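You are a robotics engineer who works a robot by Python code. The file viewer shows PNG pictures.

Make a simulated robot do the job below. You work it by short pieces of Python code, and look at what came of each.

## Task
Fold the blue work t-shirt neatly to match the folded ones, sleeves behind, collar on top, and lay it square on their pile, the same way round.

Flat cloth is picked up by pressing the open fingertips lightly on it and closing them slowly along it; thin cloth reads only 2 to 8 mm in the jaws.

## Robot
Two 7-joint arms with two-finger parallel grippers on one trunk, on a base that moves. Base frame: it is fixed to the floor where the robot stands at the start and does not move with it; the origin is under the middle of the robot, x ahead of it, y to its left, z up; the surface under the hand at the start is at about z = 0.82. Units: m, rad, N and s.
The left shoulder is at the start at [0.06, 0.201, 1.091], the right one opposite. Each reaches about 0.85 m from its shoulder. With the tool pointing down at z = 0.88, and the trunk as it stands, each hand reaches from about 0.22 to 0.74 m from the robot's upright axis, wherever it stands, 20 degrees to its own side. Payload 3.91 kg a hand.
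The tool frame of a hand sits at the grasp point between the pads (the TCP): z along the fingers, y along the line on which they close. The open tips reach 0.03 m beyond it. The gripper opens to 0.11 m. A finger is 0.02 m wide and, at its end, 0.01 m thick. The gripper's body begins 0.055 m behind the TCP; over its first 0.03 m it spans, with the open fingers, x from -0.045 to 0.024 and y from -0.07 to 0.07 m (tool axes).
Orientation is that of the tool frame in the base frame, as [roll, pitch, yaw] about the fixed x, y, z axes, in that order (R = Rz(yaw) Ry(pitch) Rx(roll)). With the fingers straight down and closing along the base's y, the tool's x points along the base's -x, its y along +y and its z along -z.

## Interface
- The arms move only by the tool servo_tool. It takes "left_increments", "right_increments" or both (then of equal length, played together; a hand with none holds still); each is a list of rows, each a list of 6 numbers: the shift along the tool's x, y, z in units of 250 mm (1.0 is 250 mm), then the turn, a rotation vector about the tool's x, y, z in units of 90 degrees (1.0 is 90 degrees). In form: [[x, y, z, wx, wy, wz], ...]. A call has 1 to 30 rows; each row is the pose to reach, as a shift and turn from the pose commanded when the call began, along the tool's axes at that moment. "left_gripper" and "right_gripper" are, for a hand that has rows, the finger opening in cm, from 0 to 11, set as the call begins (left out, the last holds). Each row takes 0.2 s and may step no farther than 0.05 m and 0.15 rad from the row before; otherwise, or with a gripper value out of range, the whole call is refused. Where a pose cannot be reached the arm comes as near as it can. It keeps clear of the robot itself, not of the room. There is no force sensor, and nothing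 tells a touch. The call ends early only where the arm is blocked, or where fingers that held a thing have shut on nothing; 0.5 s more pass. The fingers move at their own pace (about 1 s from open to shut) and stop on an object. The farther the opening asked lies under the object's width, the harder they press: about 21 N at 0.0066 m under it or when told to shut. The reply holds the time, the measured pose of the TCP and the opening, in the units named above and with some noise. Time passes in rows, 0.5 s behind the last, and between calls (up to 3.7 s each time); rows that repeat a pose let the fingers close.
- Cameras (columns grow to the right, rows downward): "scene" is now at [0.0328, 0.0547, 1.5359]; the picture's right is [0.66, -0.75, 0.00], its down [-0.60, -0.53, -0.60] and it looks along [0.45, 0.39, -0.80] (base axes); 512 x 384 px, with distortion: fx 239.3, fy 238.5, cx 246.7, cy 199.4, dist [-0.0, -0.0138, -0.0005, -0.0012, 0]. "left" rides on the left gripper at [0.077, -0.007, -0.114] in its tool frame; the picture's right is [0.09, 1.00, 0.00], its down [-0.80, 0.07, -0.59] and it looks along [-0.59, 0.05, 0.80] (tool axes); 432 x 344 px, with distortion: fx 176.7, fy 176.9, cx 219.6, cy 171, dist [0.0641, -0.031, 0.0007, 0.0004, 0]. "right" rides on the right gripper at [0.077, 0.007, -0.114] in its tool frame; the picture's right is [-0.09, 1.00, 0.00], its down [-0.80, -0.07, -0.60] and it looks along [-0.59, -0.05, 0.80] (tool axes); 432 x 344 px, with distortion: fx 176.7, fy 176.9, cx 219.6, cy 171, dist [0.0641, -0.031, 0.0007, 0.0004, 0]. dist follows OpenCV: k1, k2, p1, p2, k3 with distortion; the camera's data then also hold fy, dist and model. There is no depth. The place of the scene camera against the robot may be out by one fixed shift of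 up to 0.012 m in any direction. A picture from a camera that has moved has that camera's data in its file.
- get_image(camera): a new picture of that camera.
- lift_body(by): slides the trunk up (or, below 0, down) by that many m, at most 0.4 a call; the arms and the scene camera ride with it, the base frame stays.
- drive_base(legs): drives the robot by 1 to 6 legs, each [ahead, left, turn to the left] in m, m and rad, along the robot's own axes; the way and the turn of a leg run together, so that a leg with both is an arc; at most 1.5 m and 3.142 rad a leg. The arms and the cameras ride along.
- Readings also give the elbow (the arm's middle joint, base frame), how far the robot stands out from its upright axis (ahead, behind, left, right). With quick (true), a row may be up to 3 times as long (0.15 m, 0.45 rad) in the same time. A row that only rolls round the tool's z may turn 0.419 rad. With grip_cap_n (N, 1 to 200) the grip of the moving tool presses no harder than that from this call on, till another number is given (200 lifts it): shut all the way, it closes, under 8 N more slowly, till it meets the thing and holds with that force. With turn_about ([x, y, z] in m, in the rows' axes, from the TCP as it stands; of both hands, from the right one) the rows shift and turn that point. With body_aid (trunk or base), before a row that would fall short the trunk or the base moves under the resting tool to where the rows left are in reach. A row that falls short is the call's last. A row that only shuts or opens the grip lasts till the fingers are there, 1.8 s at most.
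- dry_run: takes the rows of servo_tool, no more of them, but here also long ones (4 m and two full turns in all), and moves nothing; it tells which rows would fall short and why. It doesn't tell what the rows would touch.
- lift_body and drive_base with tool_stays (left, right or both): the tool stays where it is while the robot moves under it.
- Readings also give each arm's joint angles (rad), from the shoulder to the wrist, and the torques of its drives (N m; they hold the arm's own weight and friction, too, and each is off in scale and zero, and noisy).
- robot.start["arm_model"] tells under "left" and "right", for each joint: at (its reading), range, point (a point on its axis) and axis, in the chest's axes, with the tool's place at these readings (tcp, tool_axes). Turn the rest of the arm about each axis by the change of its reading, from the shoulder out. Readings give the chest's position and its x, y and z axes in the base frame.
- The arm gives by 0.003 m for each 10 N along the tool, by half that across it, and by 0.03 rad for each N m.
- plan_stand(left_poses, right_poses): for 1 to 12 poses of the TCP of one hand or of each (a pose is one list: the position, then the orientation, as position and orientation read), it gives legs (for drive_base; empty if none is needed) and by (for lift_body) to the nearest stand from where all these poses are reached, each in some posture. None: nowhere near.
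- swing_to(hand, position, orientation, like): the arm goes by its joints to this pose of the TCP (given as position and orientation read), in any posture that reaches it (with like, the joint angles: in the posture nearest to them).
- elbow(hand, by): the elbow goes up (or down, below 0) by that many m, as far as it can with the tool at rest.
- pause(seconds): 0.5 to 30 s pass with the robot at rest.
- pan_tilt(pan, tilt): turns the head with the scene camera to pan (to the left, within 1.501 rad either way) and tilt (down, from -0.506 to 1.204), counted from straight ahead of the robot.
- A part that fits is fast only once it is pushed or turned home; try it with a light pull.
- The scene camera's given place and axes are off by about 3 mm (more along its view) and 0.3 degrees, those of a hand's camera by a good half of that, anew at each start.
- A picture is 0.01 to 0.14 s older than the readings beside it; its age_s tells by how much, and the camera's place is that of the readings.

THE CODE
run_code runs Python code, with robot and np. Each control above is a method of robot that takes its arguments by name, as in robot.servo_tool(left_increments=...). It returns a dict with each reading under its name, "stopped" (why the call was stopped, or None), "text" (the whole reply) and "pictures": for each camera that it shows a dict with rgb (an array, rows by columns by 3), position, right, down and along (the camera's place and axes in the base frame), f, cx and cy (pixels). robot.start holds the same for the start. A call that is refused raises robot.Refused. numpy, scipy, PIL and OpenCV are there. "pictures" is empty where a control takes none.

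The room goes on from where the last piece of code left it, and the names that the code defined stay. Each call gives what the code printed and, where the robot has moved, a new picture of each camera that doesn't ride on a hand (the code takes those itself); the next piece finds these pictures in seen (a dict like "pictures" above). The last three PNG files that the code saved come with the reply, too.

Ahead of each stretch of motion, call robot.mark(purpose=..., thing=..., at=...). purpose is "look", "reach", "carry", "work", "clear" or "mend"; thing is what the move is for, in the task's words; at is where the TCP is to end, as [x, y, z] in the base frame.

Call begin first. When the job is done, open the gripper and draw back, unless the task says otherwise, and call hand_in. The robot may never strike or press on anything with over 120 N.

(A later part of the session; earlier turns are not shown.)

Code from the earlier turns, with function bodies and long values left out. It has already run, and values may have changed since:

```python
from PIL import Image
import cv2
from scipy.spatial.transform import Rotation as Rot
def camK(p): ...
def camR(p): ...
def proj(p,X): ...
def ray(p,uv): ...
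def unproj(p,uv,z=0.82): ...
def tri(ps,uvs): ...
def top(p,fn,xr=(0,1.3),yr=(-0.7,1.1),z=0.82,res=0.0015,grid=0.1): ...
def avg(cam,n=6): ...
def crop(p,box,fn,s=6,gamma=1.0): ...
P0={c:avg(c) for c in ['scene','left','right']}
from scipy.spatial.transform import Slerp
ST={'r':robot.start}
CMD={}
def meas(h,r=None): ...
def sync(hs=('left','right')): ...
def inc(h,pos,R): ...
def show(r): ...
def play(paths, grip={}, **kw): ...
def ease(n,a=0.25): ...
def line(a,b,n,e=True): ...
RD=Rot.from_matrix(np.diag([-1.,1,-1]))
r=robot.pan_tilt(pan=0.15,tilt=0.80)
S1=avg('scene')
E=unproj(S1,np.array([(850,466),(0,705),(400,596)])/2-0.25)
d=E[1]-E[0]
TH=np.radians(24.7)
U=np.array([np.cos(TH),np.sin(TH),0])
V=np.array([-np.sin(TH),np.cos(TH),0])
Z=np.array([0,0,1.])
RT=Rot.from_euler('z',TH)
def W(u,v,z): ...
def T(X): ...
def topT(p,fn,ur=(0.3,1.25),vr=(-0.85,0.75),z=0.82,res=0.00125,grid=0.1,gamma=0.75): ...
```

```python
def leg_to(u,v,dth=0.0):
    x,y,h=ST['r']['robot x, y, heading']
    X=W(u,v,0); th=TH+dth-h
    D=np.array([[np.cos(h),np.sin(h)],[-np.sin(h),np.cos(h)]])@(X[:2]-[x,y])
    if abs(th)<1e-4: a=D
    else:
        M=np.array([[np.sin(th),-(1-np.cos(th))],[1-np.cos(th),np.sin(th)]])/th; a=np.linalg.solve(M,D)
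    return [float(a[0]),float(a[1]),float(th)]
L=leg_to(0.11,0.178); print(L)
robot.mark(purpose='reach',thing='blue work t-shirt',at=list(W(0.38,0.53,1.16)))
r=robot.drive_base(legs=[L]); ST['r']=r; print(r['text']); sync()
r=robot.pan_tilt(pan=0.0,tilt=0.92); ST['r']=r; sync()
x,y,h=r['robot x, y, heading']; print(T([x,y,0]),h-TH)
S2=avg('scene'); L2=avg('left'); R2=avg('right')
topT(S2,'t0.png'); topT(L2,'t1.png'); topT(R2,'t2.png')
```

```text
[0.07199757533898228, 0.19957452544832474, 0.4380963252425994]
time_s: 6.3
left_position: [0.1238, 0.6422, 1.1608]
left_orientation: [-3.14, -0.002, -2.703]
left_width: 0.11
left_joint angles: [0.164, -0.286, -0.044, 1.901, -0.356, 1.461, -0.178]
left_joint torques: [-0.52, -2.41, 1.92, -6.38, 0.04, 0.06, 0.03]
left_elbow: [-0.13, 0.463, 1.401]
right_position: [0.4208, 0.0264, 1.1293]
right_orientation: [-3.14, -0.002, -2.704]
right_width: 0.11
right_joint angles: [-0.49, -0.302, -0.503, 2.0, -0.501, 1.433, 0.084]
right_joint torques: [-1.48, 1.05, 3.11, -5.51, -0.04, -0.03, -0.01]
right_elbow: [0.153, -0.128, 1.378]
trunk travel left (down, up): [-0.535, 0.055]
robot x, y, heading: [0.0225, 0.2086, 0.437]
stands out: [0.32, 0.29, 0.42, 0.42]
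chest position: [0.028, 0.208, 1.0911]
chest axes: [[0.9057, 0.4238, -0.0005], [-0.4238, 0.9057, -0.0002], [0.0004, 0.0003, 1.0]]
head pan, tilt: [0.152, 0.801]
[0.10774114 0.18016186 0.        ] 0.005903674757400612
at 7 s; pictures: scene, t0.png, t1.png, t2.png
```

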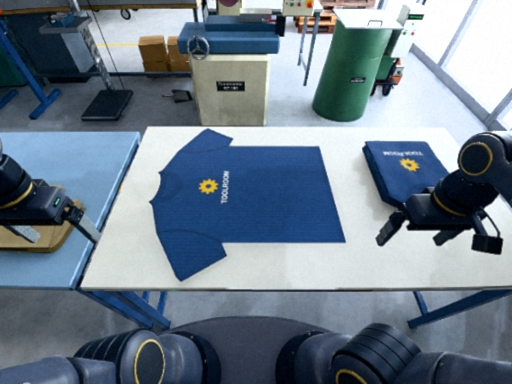

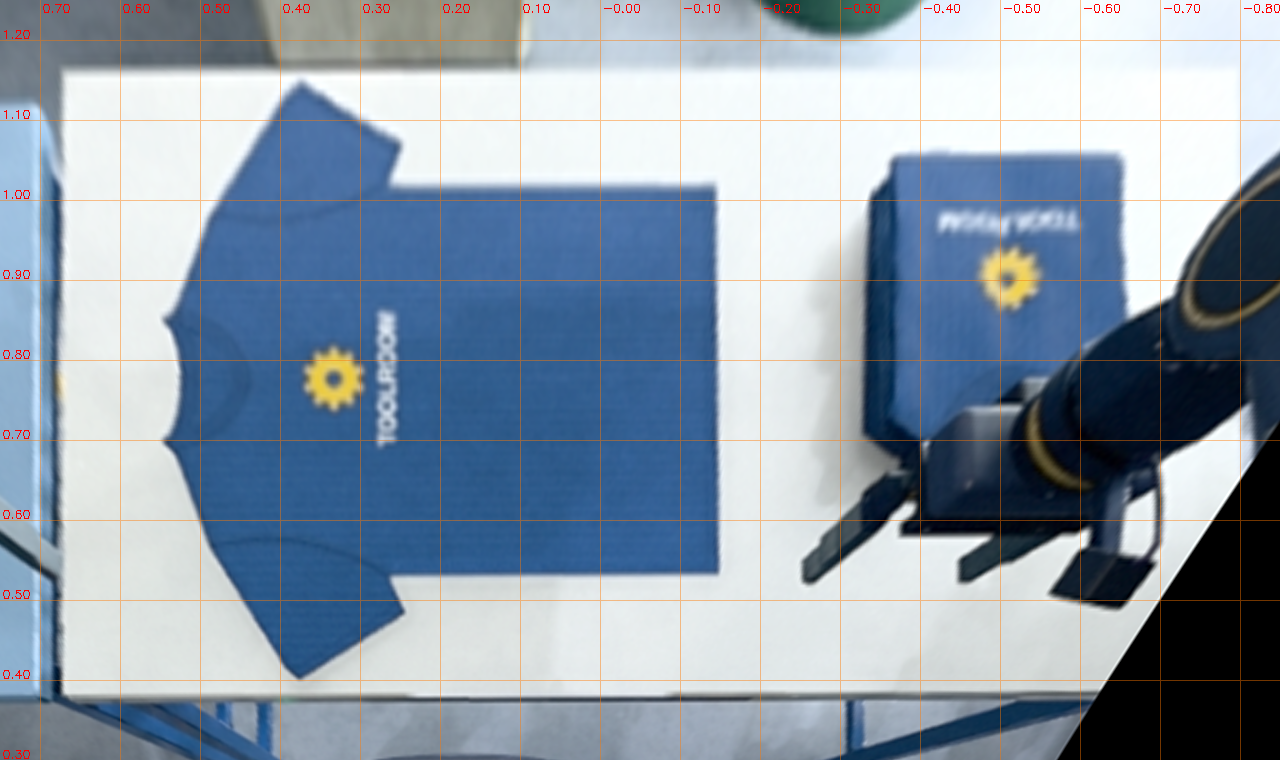

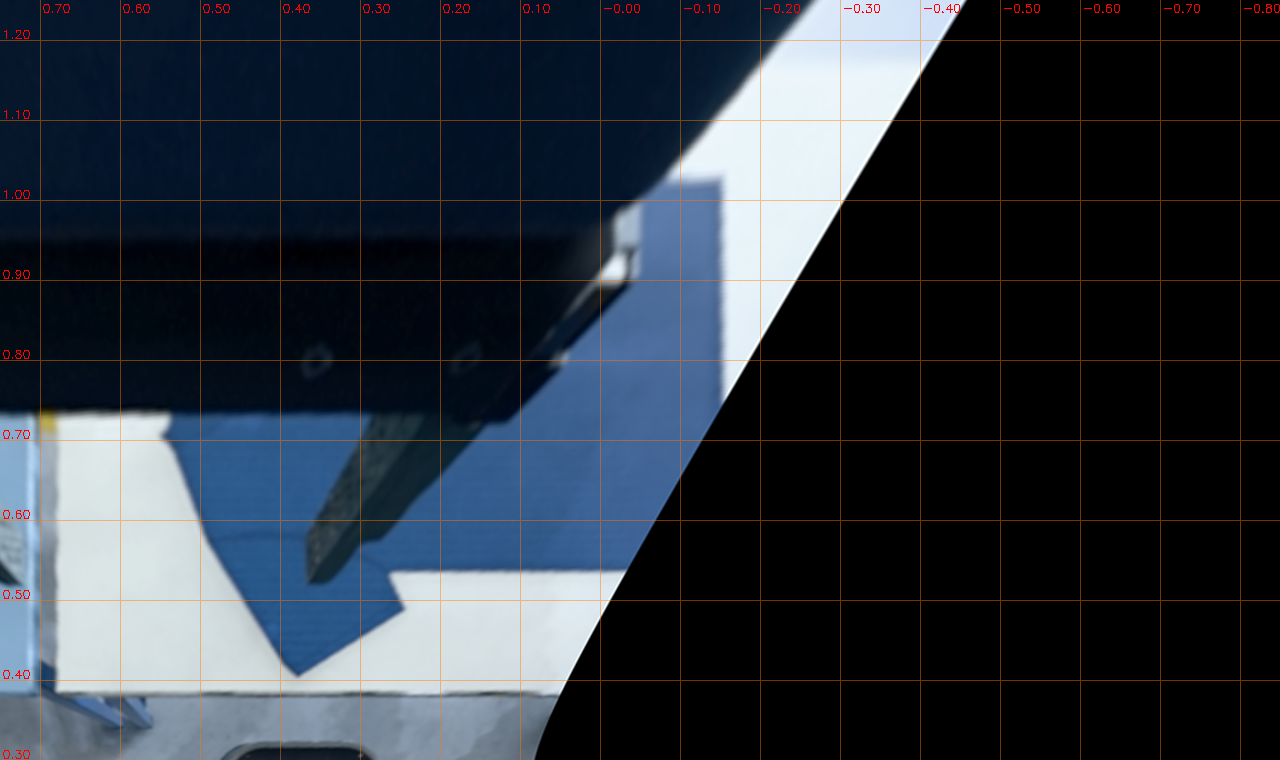

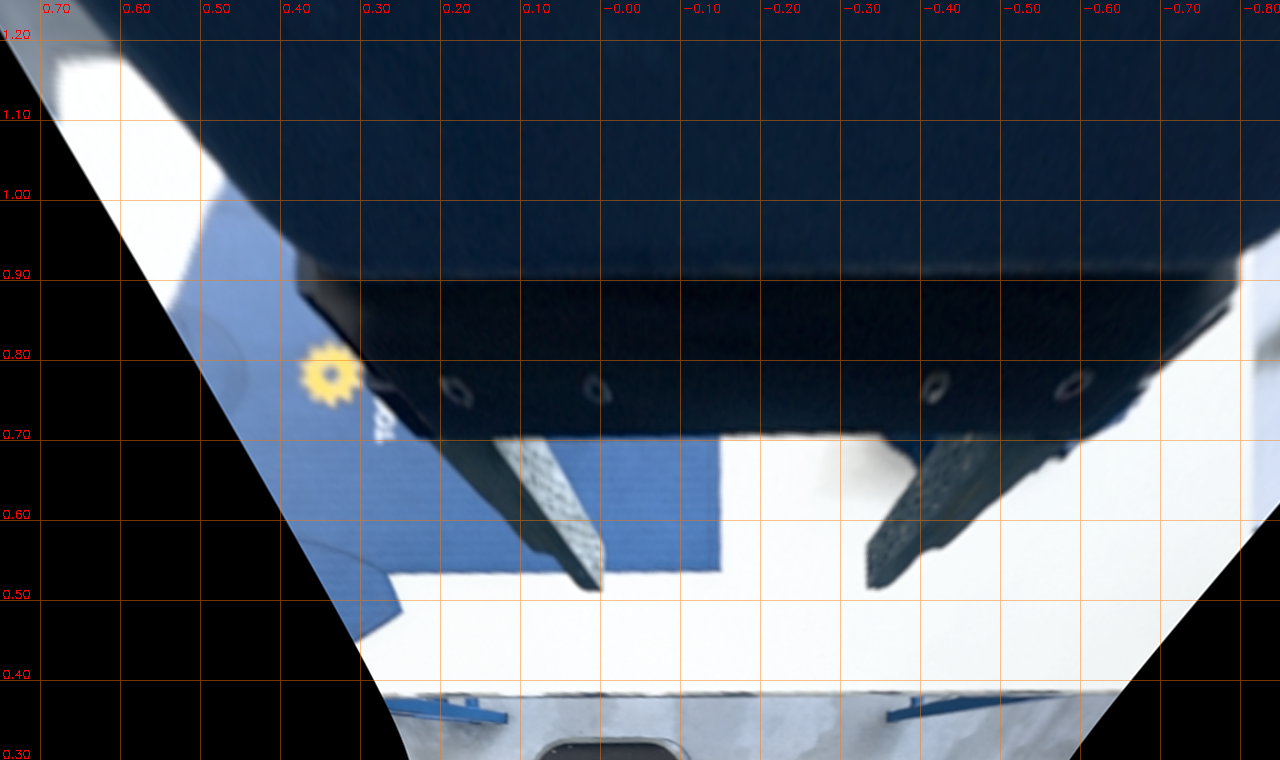

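```python
def ori(yaw,tilt=0.0,axis=None):
    ax=V if axis is None else axis
    return Rot.from_rotvec(-np.radians(tilt)*ax)*Rot.from_euler('z',TH+np.radians(yaw))*RD
def pose(u,v,zt,yaw,tilt=0.0):
    R=ori(yaw,tilt); return (W(u,v,zt)-R.apply([0,0,0.03]),R)
def dry(paths):
    a={h+'_increments':[[float(x) for x in inc(h,p,R)] for p,R in ps] for h,ps in paths.items()}
    r=robot.dry_run(**a); print(r['text']); return r
vL,vR=0.482,-0.126
ZT=0.82
way=[(0.638,0.86,0),(0.638,0.82,0),(0.60,1.05,10),(0.50,1.37,30),(0.54,1.33,30),(0.78,1.095,30),(0.64,0.96,30),(0.50,0.835,30)]
dry({'left':[pose(u,vL,z,-90,t) for u,z,t in way],'right':[pose(u,vR,z,90,t) for u,z,t in way]})
# triangulate marks
def px(p,X): return proj(p,X)[0]
def gear(p,guess,rad=14):
    c=px(p,guess); a=p['rgb'].astype(float); yy,xx=np.mgrid[:a.shape[0],:a.shape[1]]
    m=np.clip(a[...,0]-a[...,2]+10,0,60)*(np.hypot(xx-c[0],yy-c[1])<rad)
    return np.array([(m*xx).sum(),(m*yy).sum()])/m.sum()
g=[gear(p,W(0.86,-0.468,0.865)) for p in (S1,S2)]; X,e=tri([S1,S2],g); print('pile gear',T(X),e)
g=[gear(p,W(0.776,0.334,0.82)) for p in (S2,R2)]; X,e=tri([S2,R2],g); print('shirt gear',T(X),e)
topT(S2,'t0.png',ur=(0.38,1.18),vr=(-0.2,0.6),z=0.822,res=0.0008,grid=0.05)
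```

```text
every row is in reach
pile gear [ 0.85311877 -0.46543364  0.86735437] [array([-0. , -0.2]), array([-0.1,  0.2])]
shirt gear [0.77671957 0.33265215 0.82235589] [array([ 0.1, -0.5]), array([ 0. , -0.6])]
at 7 s; pictures: scene, t0.png
```

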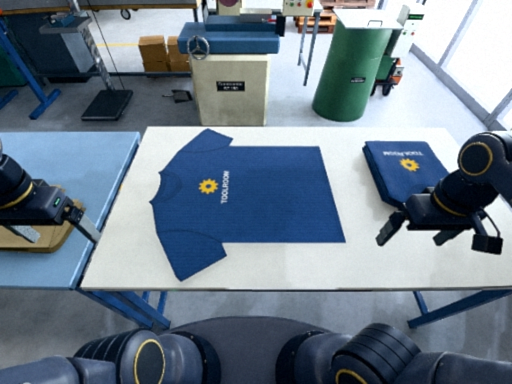

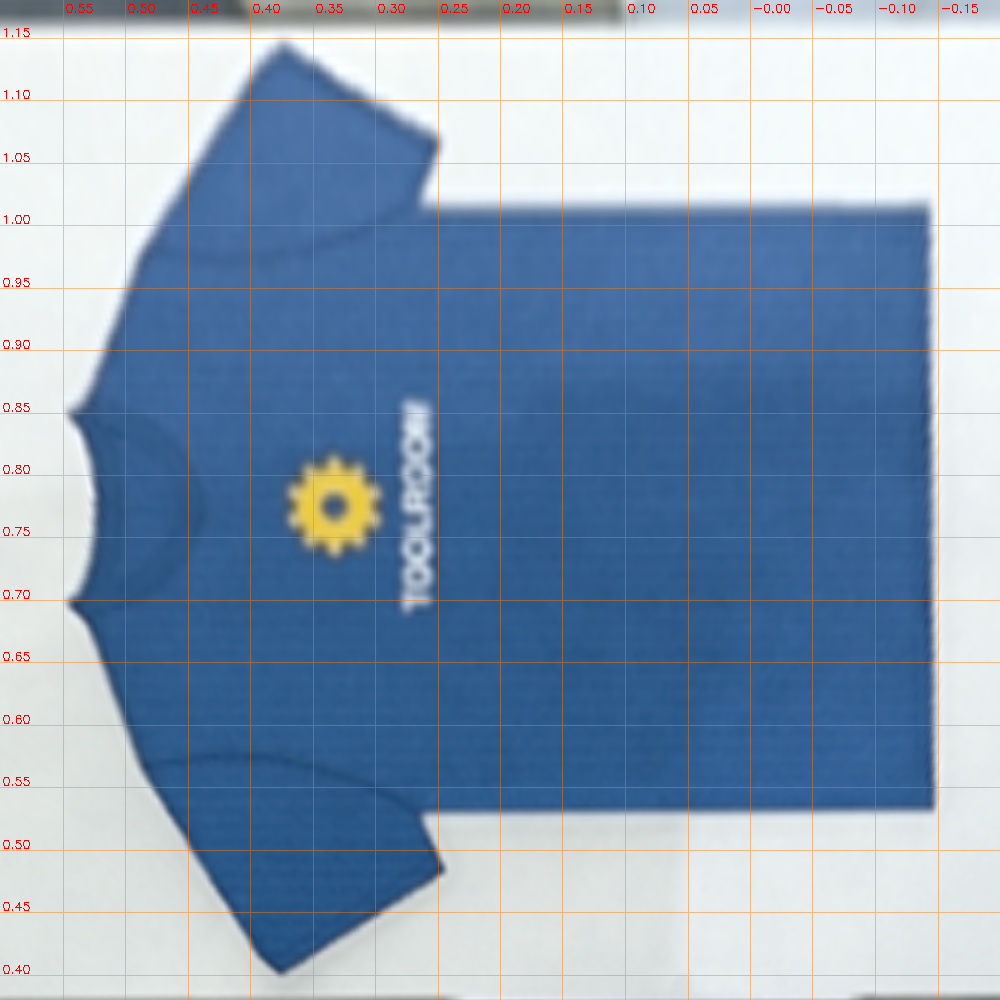

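```python
uF=0.638; vL,vR=0.482,-0.126
def spline(keys,n,e=True,wrot=0.15):
    # smooth path through key poses
    from scipy.interpolate import PchipInterpolator
    Pk=np.array([k[0] for k in keys]); Rk=Rot.concatenate([k[1] for k in keys])
    d=[0]+[np.linalg.norm(Pk[i+1]-Pk[i])+wrot*(Rk[i].inv()*Rk[i+1]).magnitude()+1e-6 for i in range(len(keys)-1)]
    s=np.cumsum(d); s/=s[-1]
    f=PchipInterpolator(s,Pk); sl=Slerp(s,Rk)
    t=np.clip(ease(n) if e else np.arange(1,n+1)/n,0,1)
    return [(f(x),sl(x)) for x in t]
robot.mark(purpose='reach',thing='blue work t-shirt',at=list(W(uF,vL,0.85)))
pl=spline([CMD['left'],pose(uF-0.03,vL,0.93,-82),pose(uF,vL,0.85,-90)],16)
pr=spline([CMD['right'],pose(uF-0.03,vR,0.93,82),pose(uF,vR,0.85,90)],16)
r=play({'left':pl,'right':pr},{'left':5.0,'right':5.0}); print(r['text'])
L3=avg('left');R3=avg('right');S3=avg('scene')
crop(L3,(0,0,432,344),'a.png',2,0.7);crop(R3,(0,0,432,344),'b.png',2,0.7)
a=topT(L3,None,ur=(0.38,0.9),vr=(0.15,0.6),z=0.822,res=0.0008,grid=0.05);b=topT(R3,None,ur=(0.38,0.9),vr=(-0.25,0.2),z=0.822,res=0.0008,grid=0.05)
Image.fromarray(np.hstack([a,b])).save('t0.png')
```

```text
time_s: 11.7
left_position: [0.3774, 0.7043, 0.8805]
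left_orientation: [-3.138, 0.0, 2.005]
left_width: 0.0496
left_joint angles: [0.243, 0.794, 0.061, 1.501, -0.527, 0.846, -1.422]
left_joint torques: [-5.76, -16.27, 2.26, -4.24, 0.03, 0.04, 0.05]
left_elbow: [0.151, 0.638, 1.294]
right_position: [0.6323, 0.152, 0.8811]
right_orientation: [3.138, -0.002, -1.138]
right_width: 0.0504
right_joint angles: [-0.019, 0.815, -0.356, 1.508, -0.124, 0.777, -1.702]
right_joint torques: [-6.48, -14.64, 0.66, -4.21, -0.05, 0.05, 0.0]
right_elbow: [0.422, 0.087, 1.31]
left joints allow a turn about the tool's z of: [1.92, -5.411]
right joints allow a turn about the tool's z of: [5.585, -1.745]
trunk travel left (down, up): [-0.535, 0.055]
robot x, y, heading: [0.0226, 0.2087, 0.437]
stands out: [0.58, 0.29, 0.4, 0.41]
chest position: [0.03, 0.2089, 1.0908]
chest axes: [[0.9058, 0.4237, -0.0024], [-0.4237, 0.9058, -0.0001], [0.0021, 0.0011, 1.0]]
head pan, tilt: [0.0, 0.92]
at 12 s; pictures: scene, a.png, b.png, t0.png
```

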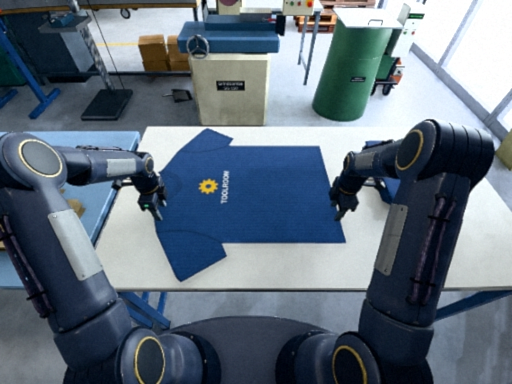

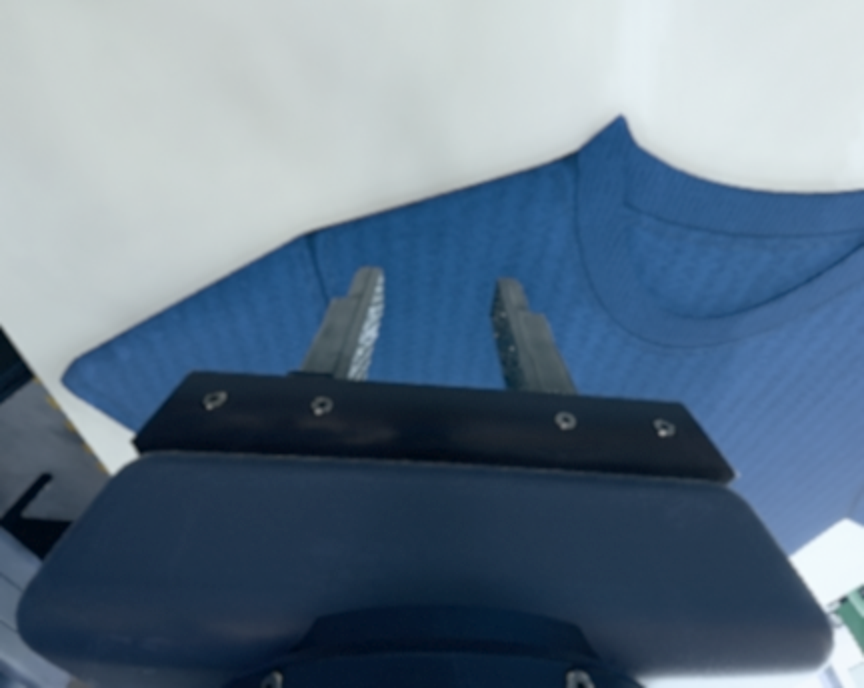

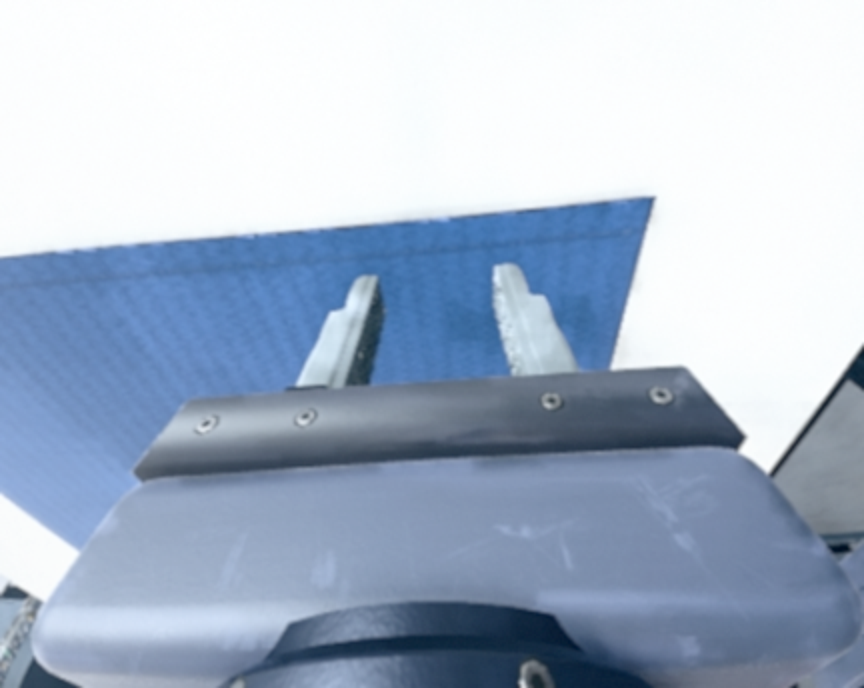

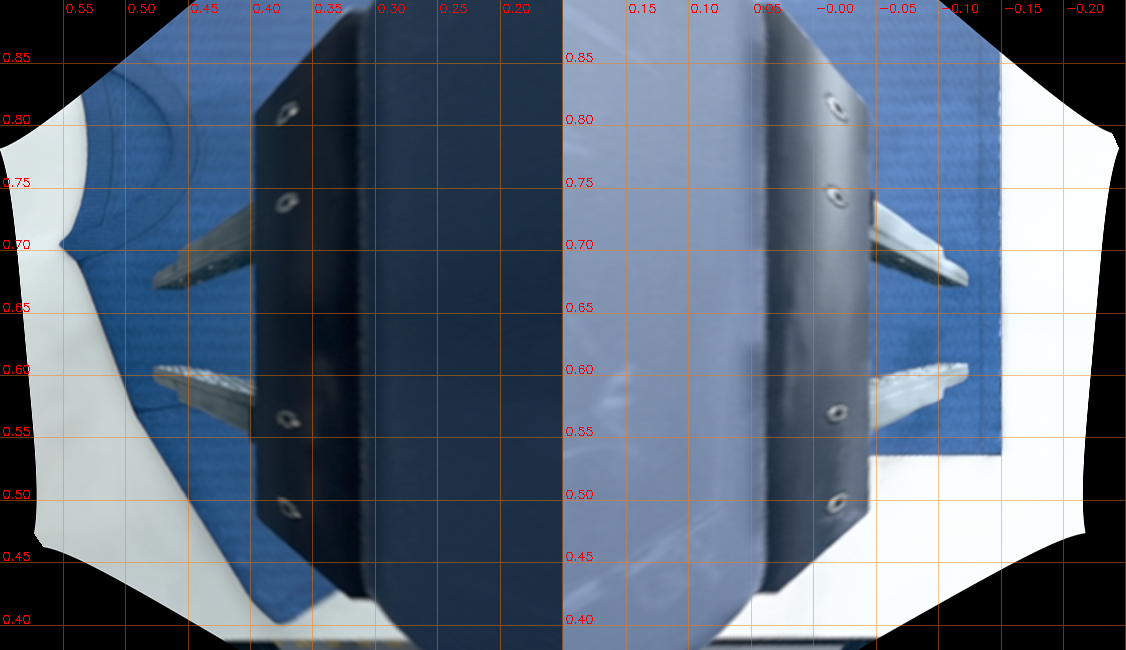

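```python
def zoomsheet(items,fn,rad=12,s=12):
    tiles=[]
    for p,X in items:
        c=px(p,X); x0,y0=int(round(c[0]))-rad,int(round(c[1]))-rad
        im=Image.fromarray(p['rgb']).crop((x0,y0,x0+2*rad,y0+2*rad)).resize((2*rad*s,2*rad*s),Image.BICUBIC)
        a=np.array(im); q=((c-[x0,y0]+0.5)*s).astype(int); cv2.drawMarker(a,tuple(map(int,q)),(255,0,0),cv2.MARKER_CROSS,14,1)
        tiles.append(a)
    Image.fromarray(np.hstack(tiles)).save(fn)
def corner(p,X,win=4):
    g=cv2.cvtColor(p['rgb'],cv2.COLOR_RGB2GRAY).astype(np.float32)
    c=px(p,X).astype(np.float32).reshape(1,1,2)
    return cv2.cornerSubPix(g,c,(win,win),(-1,-1),(3,50,0.001)).ravel()
for name,X,ps in [('hem',W(0.536,-0.15,0.822),[P0['right'],R2,R3]),('collar',W(0.704,0.553,0.822),[P0['left'],L2,L3]),('sleeve',W(0.403,0.378,0.822),[P0['left'],L2,L3])]:
    uv=[corner(p,X) for p in ps]; Y,e=tri(ps,uv); print(name,T(Y),e)
    zoomsheet([(p,Y) for p in ps],name+'.png')
```

```text
hem [ 0.53517602 -0.15043233  0.82088331] [array([0. , 0.1]), array([ 0.2, -0.1]), array([ 0.2, -0.5])]
collar [0.70648926 0.553177   0.81945956] [array([-0. , -0.2]), array([-0. ,  0.1]), array([0.4, 0.4])]
sleeve [0.40262681 0.37953305 0.82362811] [array([ 0.1, -0.1]), array([ 0. , -0.1]), array([0.3, 0.2])]
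at 12 s; pictures: hem.png, collar.png, sleeve.png
```

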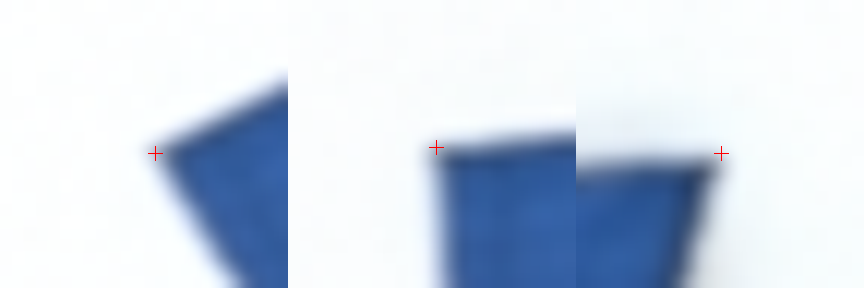

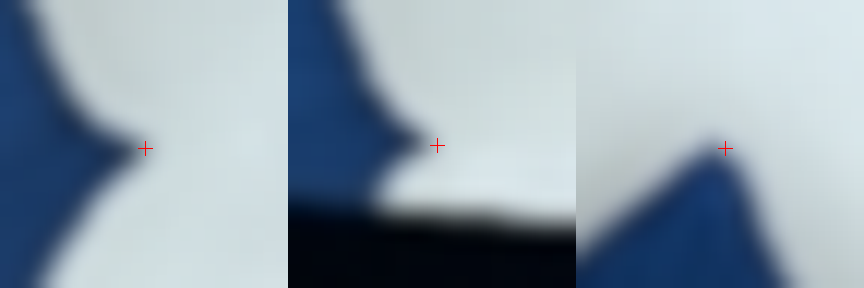

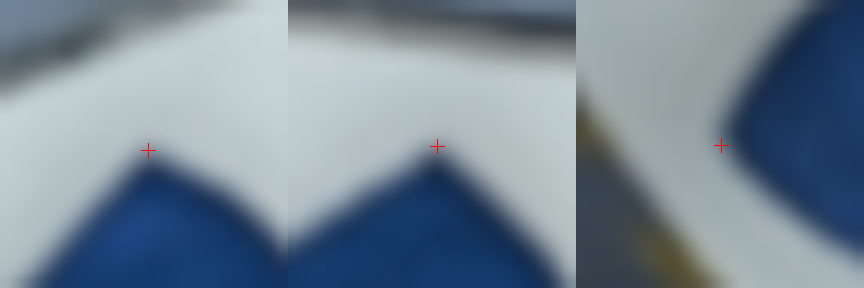

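```python
uF=0.642; vL,vR=0.489,-0.130
def brief(r=None):
    r=r or ST['r']
    for h in ('left','right'):
        p,R=meas(h,r); tip=p+R.apply([0,0,0.03]); c=CMD[h][0]+CMD[h][1].apply([0,0,0.03])
        print(h,'tip',np.round(T(tip),4),'cmd',np.round(T(c),4),'w',r[h+'_width'],'tq',r[h+'_joint torques'],'angerr',round((R.inv()*CMD[h][1]).magnitude(),3))
    print('t',r['time_s'],'stopped',r['stopped'],'chest z',r['chest position'][2])
brief()
robot.mark(purpose='reach',thing='blue work t-shirt',at=list(W(uF,vL,0.8495)))
r=play({'left':line(CMD['left'],pose(uF,vL,0.8195,-90),5),'right':line(CMD['right'],pose(uF,vR,0.8195,90),5)}); brief()
L4=avg('left',3);R4=avg('right',3)
crop(L4,(116,60,316,200),'a.png',4,0.7);crop(R4,(116,60,316,200),'b.png',4,0.7)
```

```text
left tip [0.6371 0.4822 0.8505] cmd [0.638 0.482 0.85 ] w 0.0496 tq [-5.76, -16.27, 2.26, -4.24, 0.03, 0.04, 0.05] angerr 0.005
right tip [ 0.6379 -0.1262  0.8511] cmd [ 0.638 -0.126  0.85 ] w 0.0504 tq [-6.48, -14.64, 0.66, -4.21, -0.05, 0.05, 0.0] angerr 0.004
t 11.7 stopped None chest z 1.0908
left tip [0.6408 0.4886 0.8223] cmd [0.642  0.489  0.8195] w 0.0496 tq [-4.08, -14.49, 1.33, -3.75, -0.24, -0.05, -0.01] angerr 0.004
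right tip [ 0.6418 -0.1296  0.8227] cmd [ 0.642  -0.13    0.8195] w 0.05 tq [-4.66, -12.78, 0.36, -3.72, -0.13, -0.26, -0.04] angerr 0.003
t 12.9 stopped None chest z 1.0911
at 13 s; pictures: scene, a.png, b.png
```

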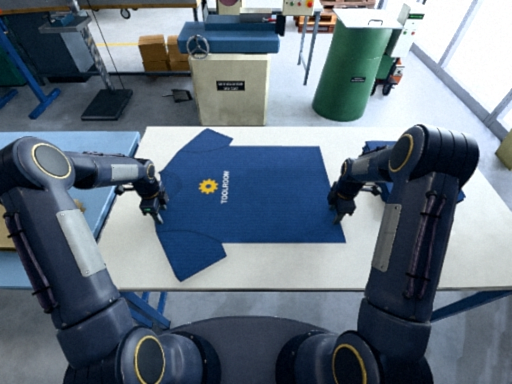

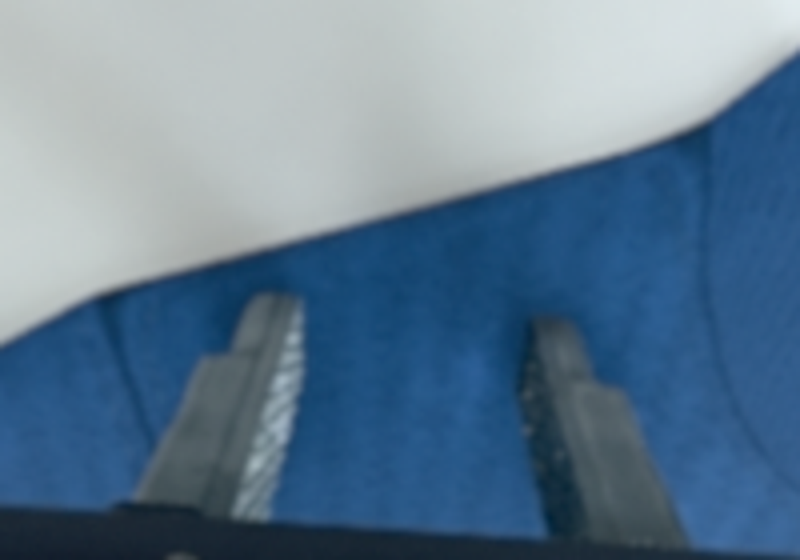

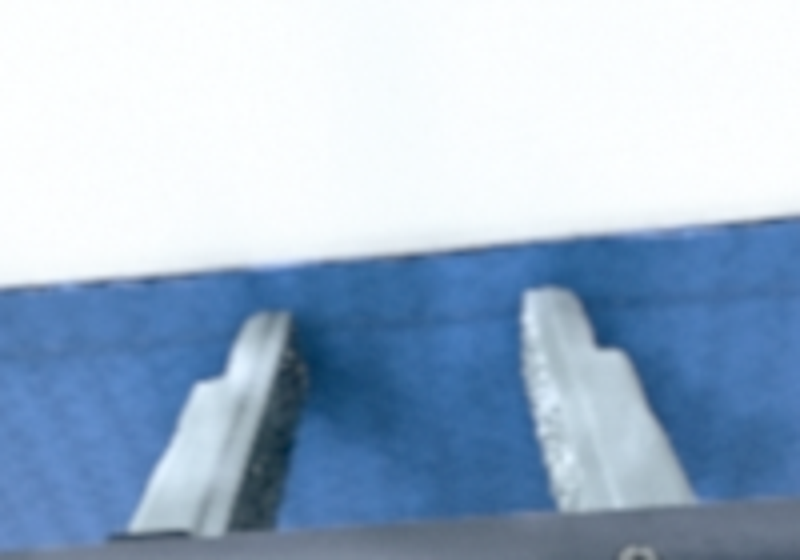

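```python
robot.mark(purpose='work',thing='blue work t-shirt',at=list(W(uF,vL,0.8495)))
r=play({'left':[CMD['left']],'right':[CMD['right']]},{'left':0.0,'right':0.0},grip_cap_n=7); brief(); print(r['text'])
L4=avg('left',3);R4=avg('right',3)
crop(L4,(116,60,316,200),'a.png',4,0.7);crop(R4,(116,60,316,200),'b.png',4,0.7)
```

```text
left tip [0.6422 0.4885 0.8223] cmd [0.642  0.489  0.8195] w 0.004 tq [-4.53, -13.83, 1.08, -2.48, -0.05, 0.17, 0.06] angerr 0.006
right tip [ 0.6429 -0.1294  0.8227] cmd [ 0.642  -0.13    0.8195] w 0.0048 tq [-4.98, -12.52, 0.47, -2.53, -0.04, 0.04, -0.04] angerr 0.007
t 17.1 stopped None chest z 1.0909
time_s: 17.1
left_position: [0.3792, 0.7121, 0.8523]
left_orientation: [3.136, 0.0, 2.0]
left_width: 0.004
left_joint angles: [0.265, 0.859, 0.051, 1.473, -0.541, 0.794, -1.433]
left_joint torques: [-4.53, -13.83, 1.08, -2.48, -0.05, 0.17, 0.06]
left_elbow: [0.162, 0.646, 1.275]
right_position: [0.638, 0.151, 0.8527]
right_orientation: [-3.135, 0.002, -1.14]
right_width: 0.0048
right_joint angles: [0.023, 0.878, -0.337, 1.485, -0.12, 0.719, -1.71]
right_joint torques: [-4.98, -12.52, 0.47, -2.53, -0.04, 0.04, -0.04]
right_elbow: [0.437, 0.089, 1.292]
left joints allow a turn about the tool's z of: [1.745, -5.411]
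right joints allow a turn about the tool's z of: [5.411, -1.745]
trunk travel left (down, up): [-0.535, 0.055]
robot x, y, heading: [0.0226, 0.2087, 0.437]
stands out: [0.59, 0.29, 0.41, 0.41]
chest position: [0.0295, 0.2087, 1.0909]
chest axes: [[0.9058, 0.4237, -0.0019], [-0.4237, 0.9058, -0.0001], [0.0016, 0.0009, 1.0]]
head pan, tilt: [0.0, 0.92]
at 17 s; pictures: scene, a.png, b.png
```

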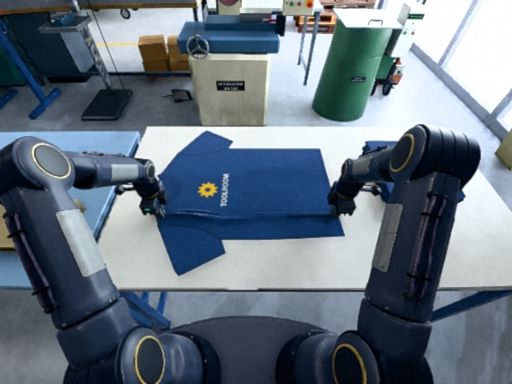

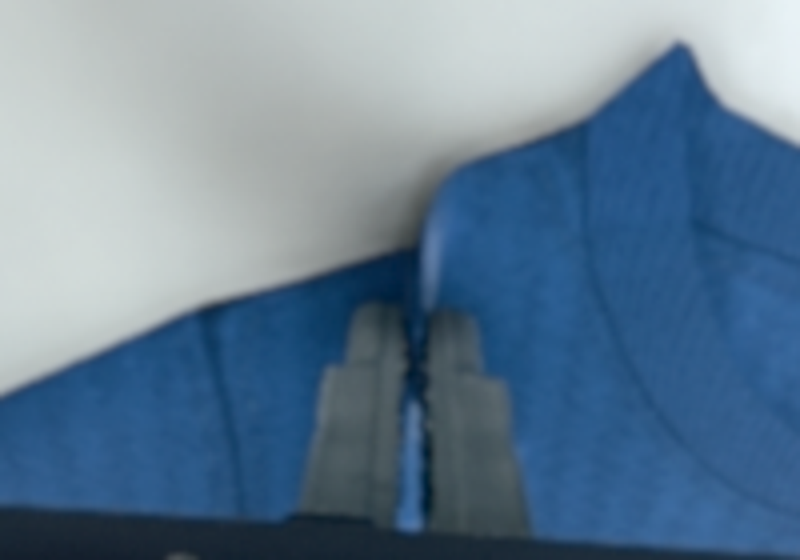

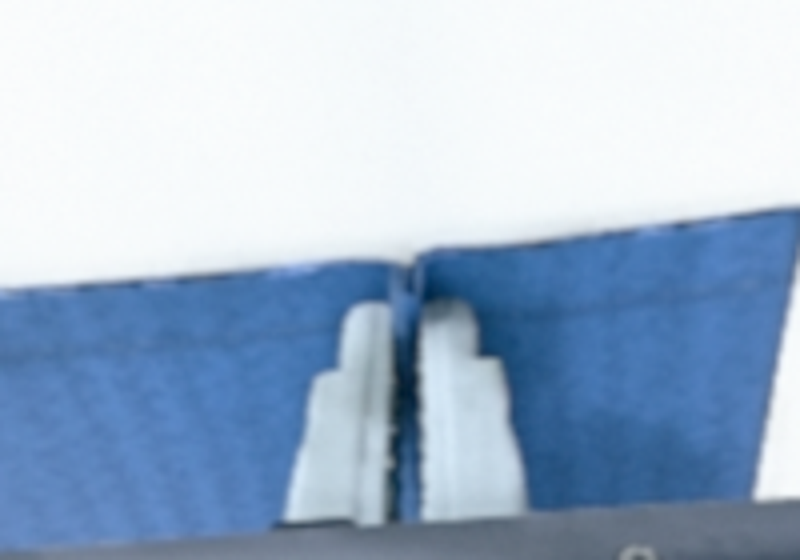

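```python
def both(u,zt,tilt,sp=0.0,du=0.0): return pose(u+du,vL+sp,zt,-90,tilt),pose(u-du,vR-sp,zt,90,tilt)
def go2(keys,n,e=True,grip={},**kw):
    ks=[both(*k) for k in keys]
    return play({'left':spline([CMD['left']]+[k[0] for k in ks],n,e),'right':spline([CMD['right']]+[k[1] for k in ks],n,e)},grip,**kw)
def snap(n=3):
    global Ls,Rs,Ss
    Ls=avg('left',n);Rs=avg('right',n);Ss=avg('scene',n)
    crop(Ls,(0,0,432,250),'a.png',2,0.7);crop(Rs,(0,0,432,250),'b.png',2,0.7);crop(Ss,(56,30,456,330),'c.png',3,0.7)
robot.mark(purpose='work',thing='blue work t-shirt',at=list(W(0.60,vL,1.12)))
r=go2([(0.642,0.86,0,0.001),(0.60,1.09,12,0.002)],14,grip={'left':0.0,'right':0.0},grip_cap_n=200); brief(); snap()
```

```text
left tip [0.5999 0.4905 1.0907] cmd [0.6   0.491 1.09 ] w 0.004 tq [-3.39, -11.02, 2.05, -7.04, -0.18, -0.16, 0.0] angerr 0.006
right tip [ 0.5996 -0.1318  1.0912] cmd [ 0.6   -0.132  1.09 ] w 0.0044 tq [-3.98, -7.92, 1.85, -6.21, -0.25, -0.39, 0.0] angerr 0.003
t 20.2 stopped None chest z 1.0912
at 21 s; pictures: scene, a.png, b.png, c.png
```

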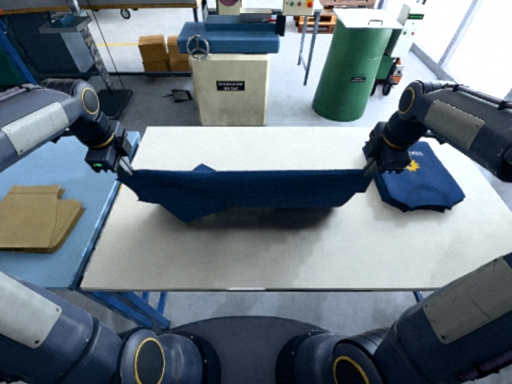

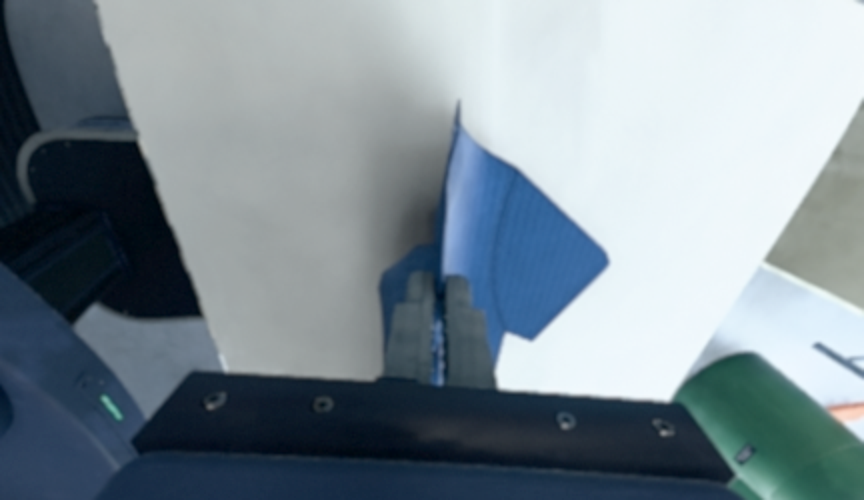

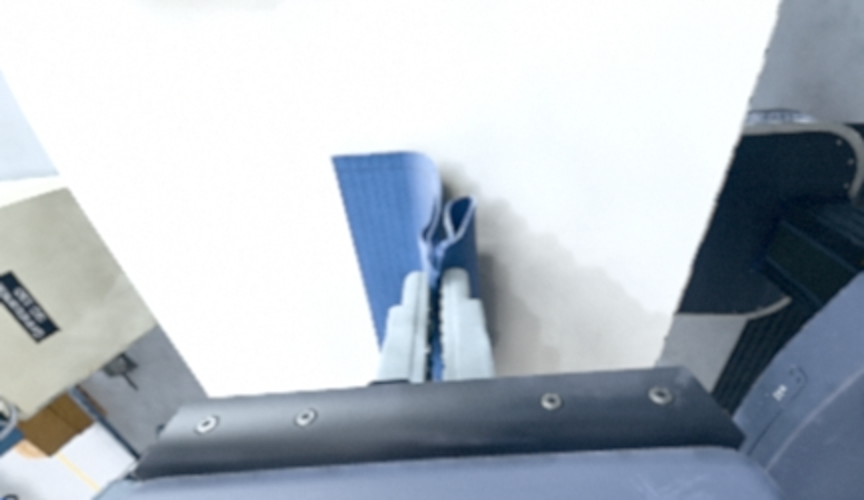

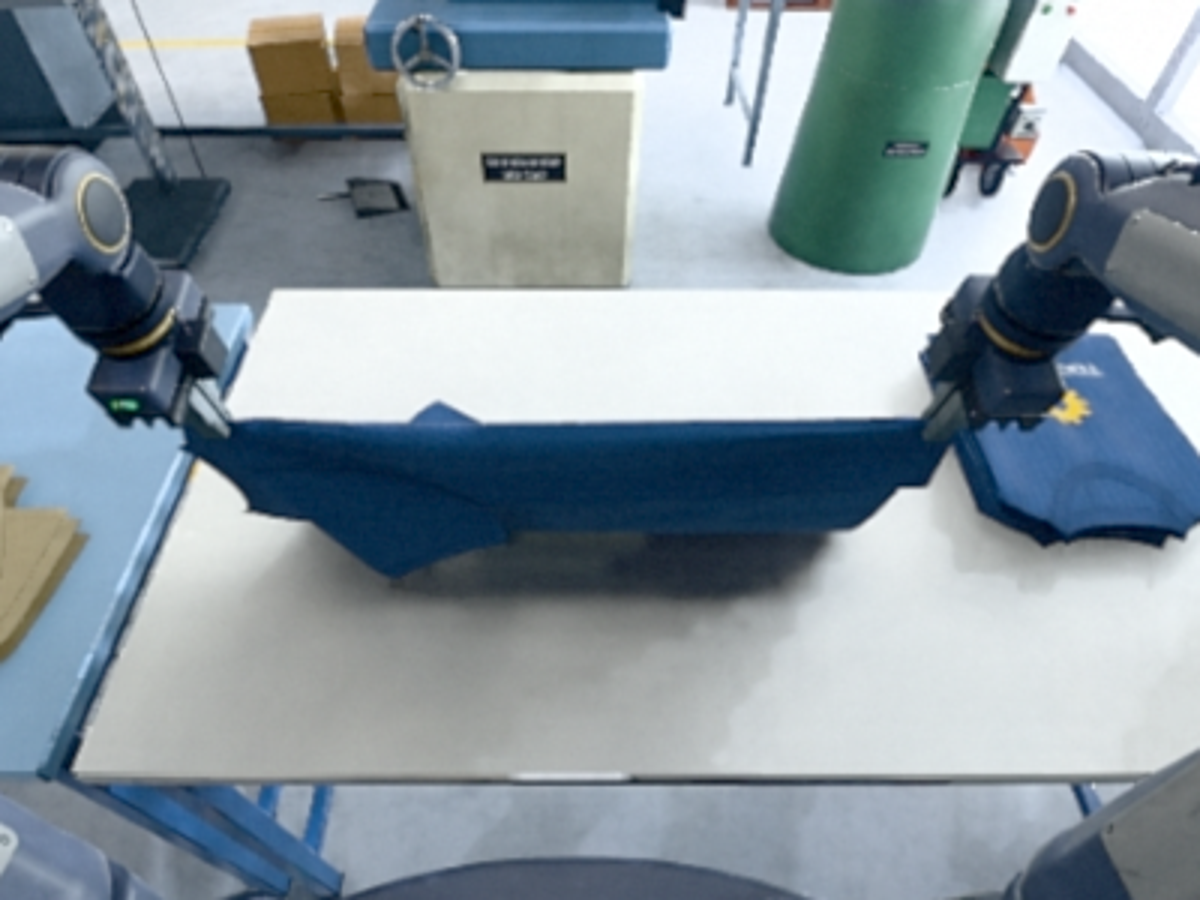

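```python
robot.mark(purpose='work',thing='blue work t-shirt',at=list(W(0.49,vL,1.36)))
r=go2([(0.55,1.24,18,0.002),(0.50,1.335,22,0.002)],12); brief(); snap()
Ss=avg('scene',3); crop(Ss,(0,0,512,384),'c.png',2,0.7)
```

```text
left tip [0.4995 0.4901 1.3355] cmd [0.5   0.491 1.335] w 0.004 tq [-1.22, -4.62, 1.59, -6.16, -0.24, -0.58, -0.01] angerr 0.006
right tip [ 0.4994 -0.1322  1.3356] cmd [ 0.5   -0.132  1.335] w 0.0044 tq [-1.82, -1.75, 2.22, -5.89, -0.23, -0.52, -0.06] angerr 0.009
t 23.9 stopped None chest z 1.0912
at 25 s; pictures: scene, a.png, b.png, c.png
```

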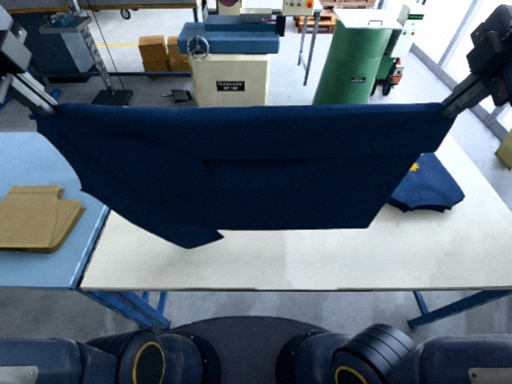

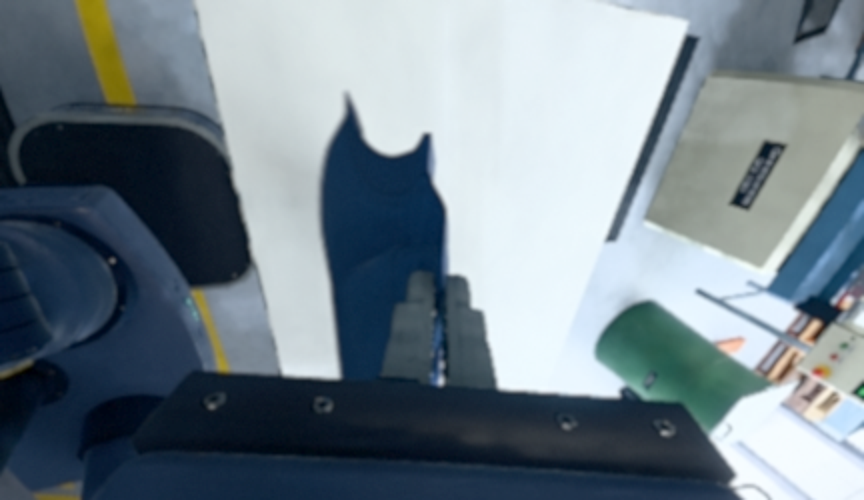

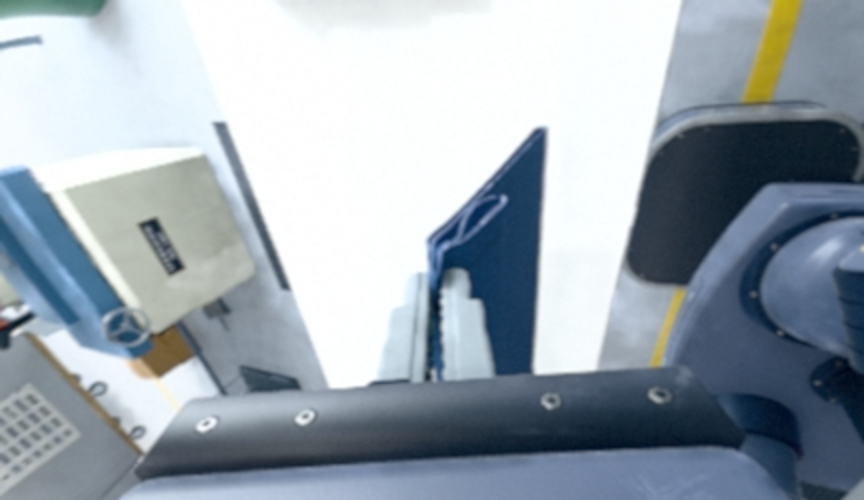

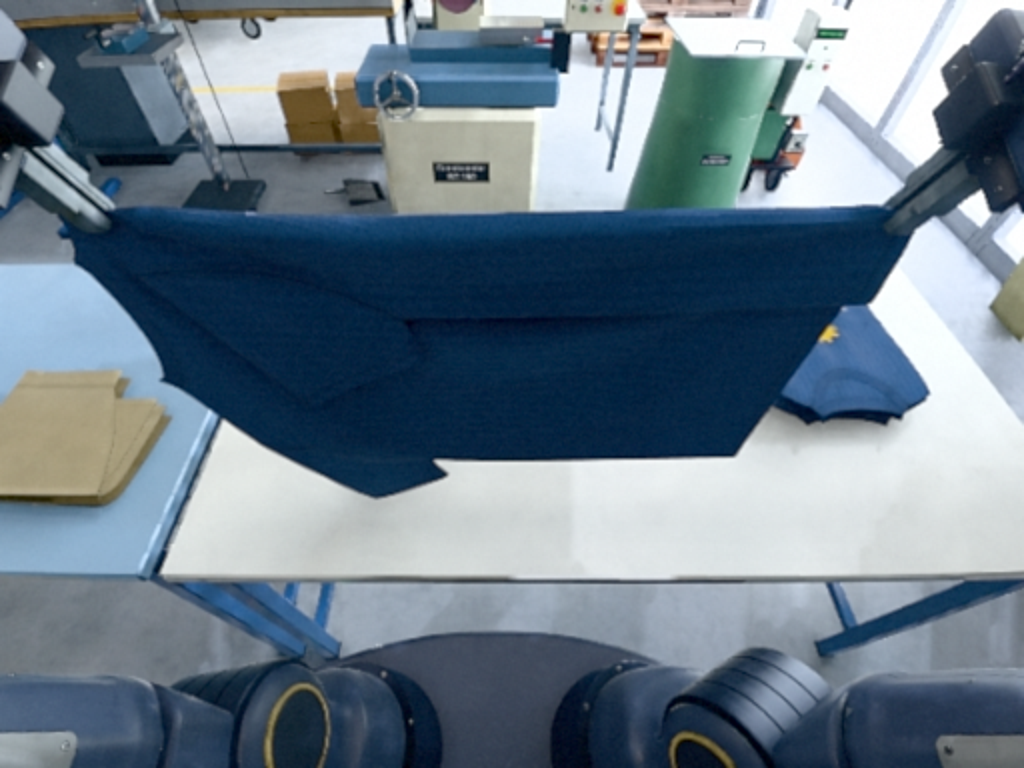

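```python
X,e=tri([Ss,Rs],[(736/2-.25,456/2-.25),(545/2-.25,127/2-.25)]);print('far hem corner',T(X),e)
X,e=tri([Ss,Rs],[(870/2-.25,304/2-.25),(506/2-.25,196/2-.25)]);print('near hem corner',T(X),e)
X,e=tri([Ss,Ls],[(162/2-.25,379/2-.25),(347/2-.25,92/2-.25)]);print('far collar',T(X),e)
def onplane(p,uv,n,c):
    d=ray(p,uv); t=(c-p['position']@n)/(d@n); return T(p['position']+d*t[:,None])
print(onplane(Ss,np.array([(377,498),(447,475),(433,459),(312,404),(408,320)])/2-.25,U,0.503))
print(onplane(Ss,np.array([(377,498)])/2-.25,V,0.378))
```

```text
far hem corner [ 0.50809746 -0.15184206  0.9660113 ] [array([-1.5, -1.8]), array([ 2.5, -1.8])]
near hem corner [ 0.48797557 -0.15211284  1.25501143] [array([-0.4, -0.5]), array([ 0.9, -0.6])]
far collar [0.502113   0.54929443 1.12655609] [array([-0.4,  0.4]), array([0.6, 0.5])]
[[0.503      0.36715726 0.82769824]
 [0.503      0.24848562 0.90644482]
 [0.503      0.26442542 0.95317394]
 [0.503      0.39492522 1.08129881]
 [0.503      0.26157922 1.21759486]]
[[0.5223123  0.378      0.78719627]]
at 25 s; pictures: none, as the robot has not moved
```

```python
robot.mark(purpose='work',thing='blue work t-shirt',at=list(W(0.765,vL,1.11)))
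r=go2([(0.535,1.322,23,0.002),(0.66,1.20,27,0.002),(0.78,1.083,30,0.002)],22); brief(); snap()
topT(Ss,'c.png',ur=(0.38,1.0),vr=(-0.25,0.65),z=0.824,res=0.0008,grid=0.05,gamma=0.55)
```

```text
left tip [0.7799 0.4909 1.0835] cmd [0.78  0.491 1.083] w 0.004 tq [-5.42, -16.86, 2.14, -6.82, -0.23, -0.69, 0.05] angerr 0.009
right tip [ 0.78   -0.1315  1.0836] cmd [ 0.78  -0.132  1.083] w 0.0044 tq [-5.88, -14.63, 0.61, -6.98, -0.21, -0.77, 0.03] angerr 0.007
t 30.1 stopped None chest z 1.0907
at 31 s; pictures: scene, a.png, b.png, c.png
```

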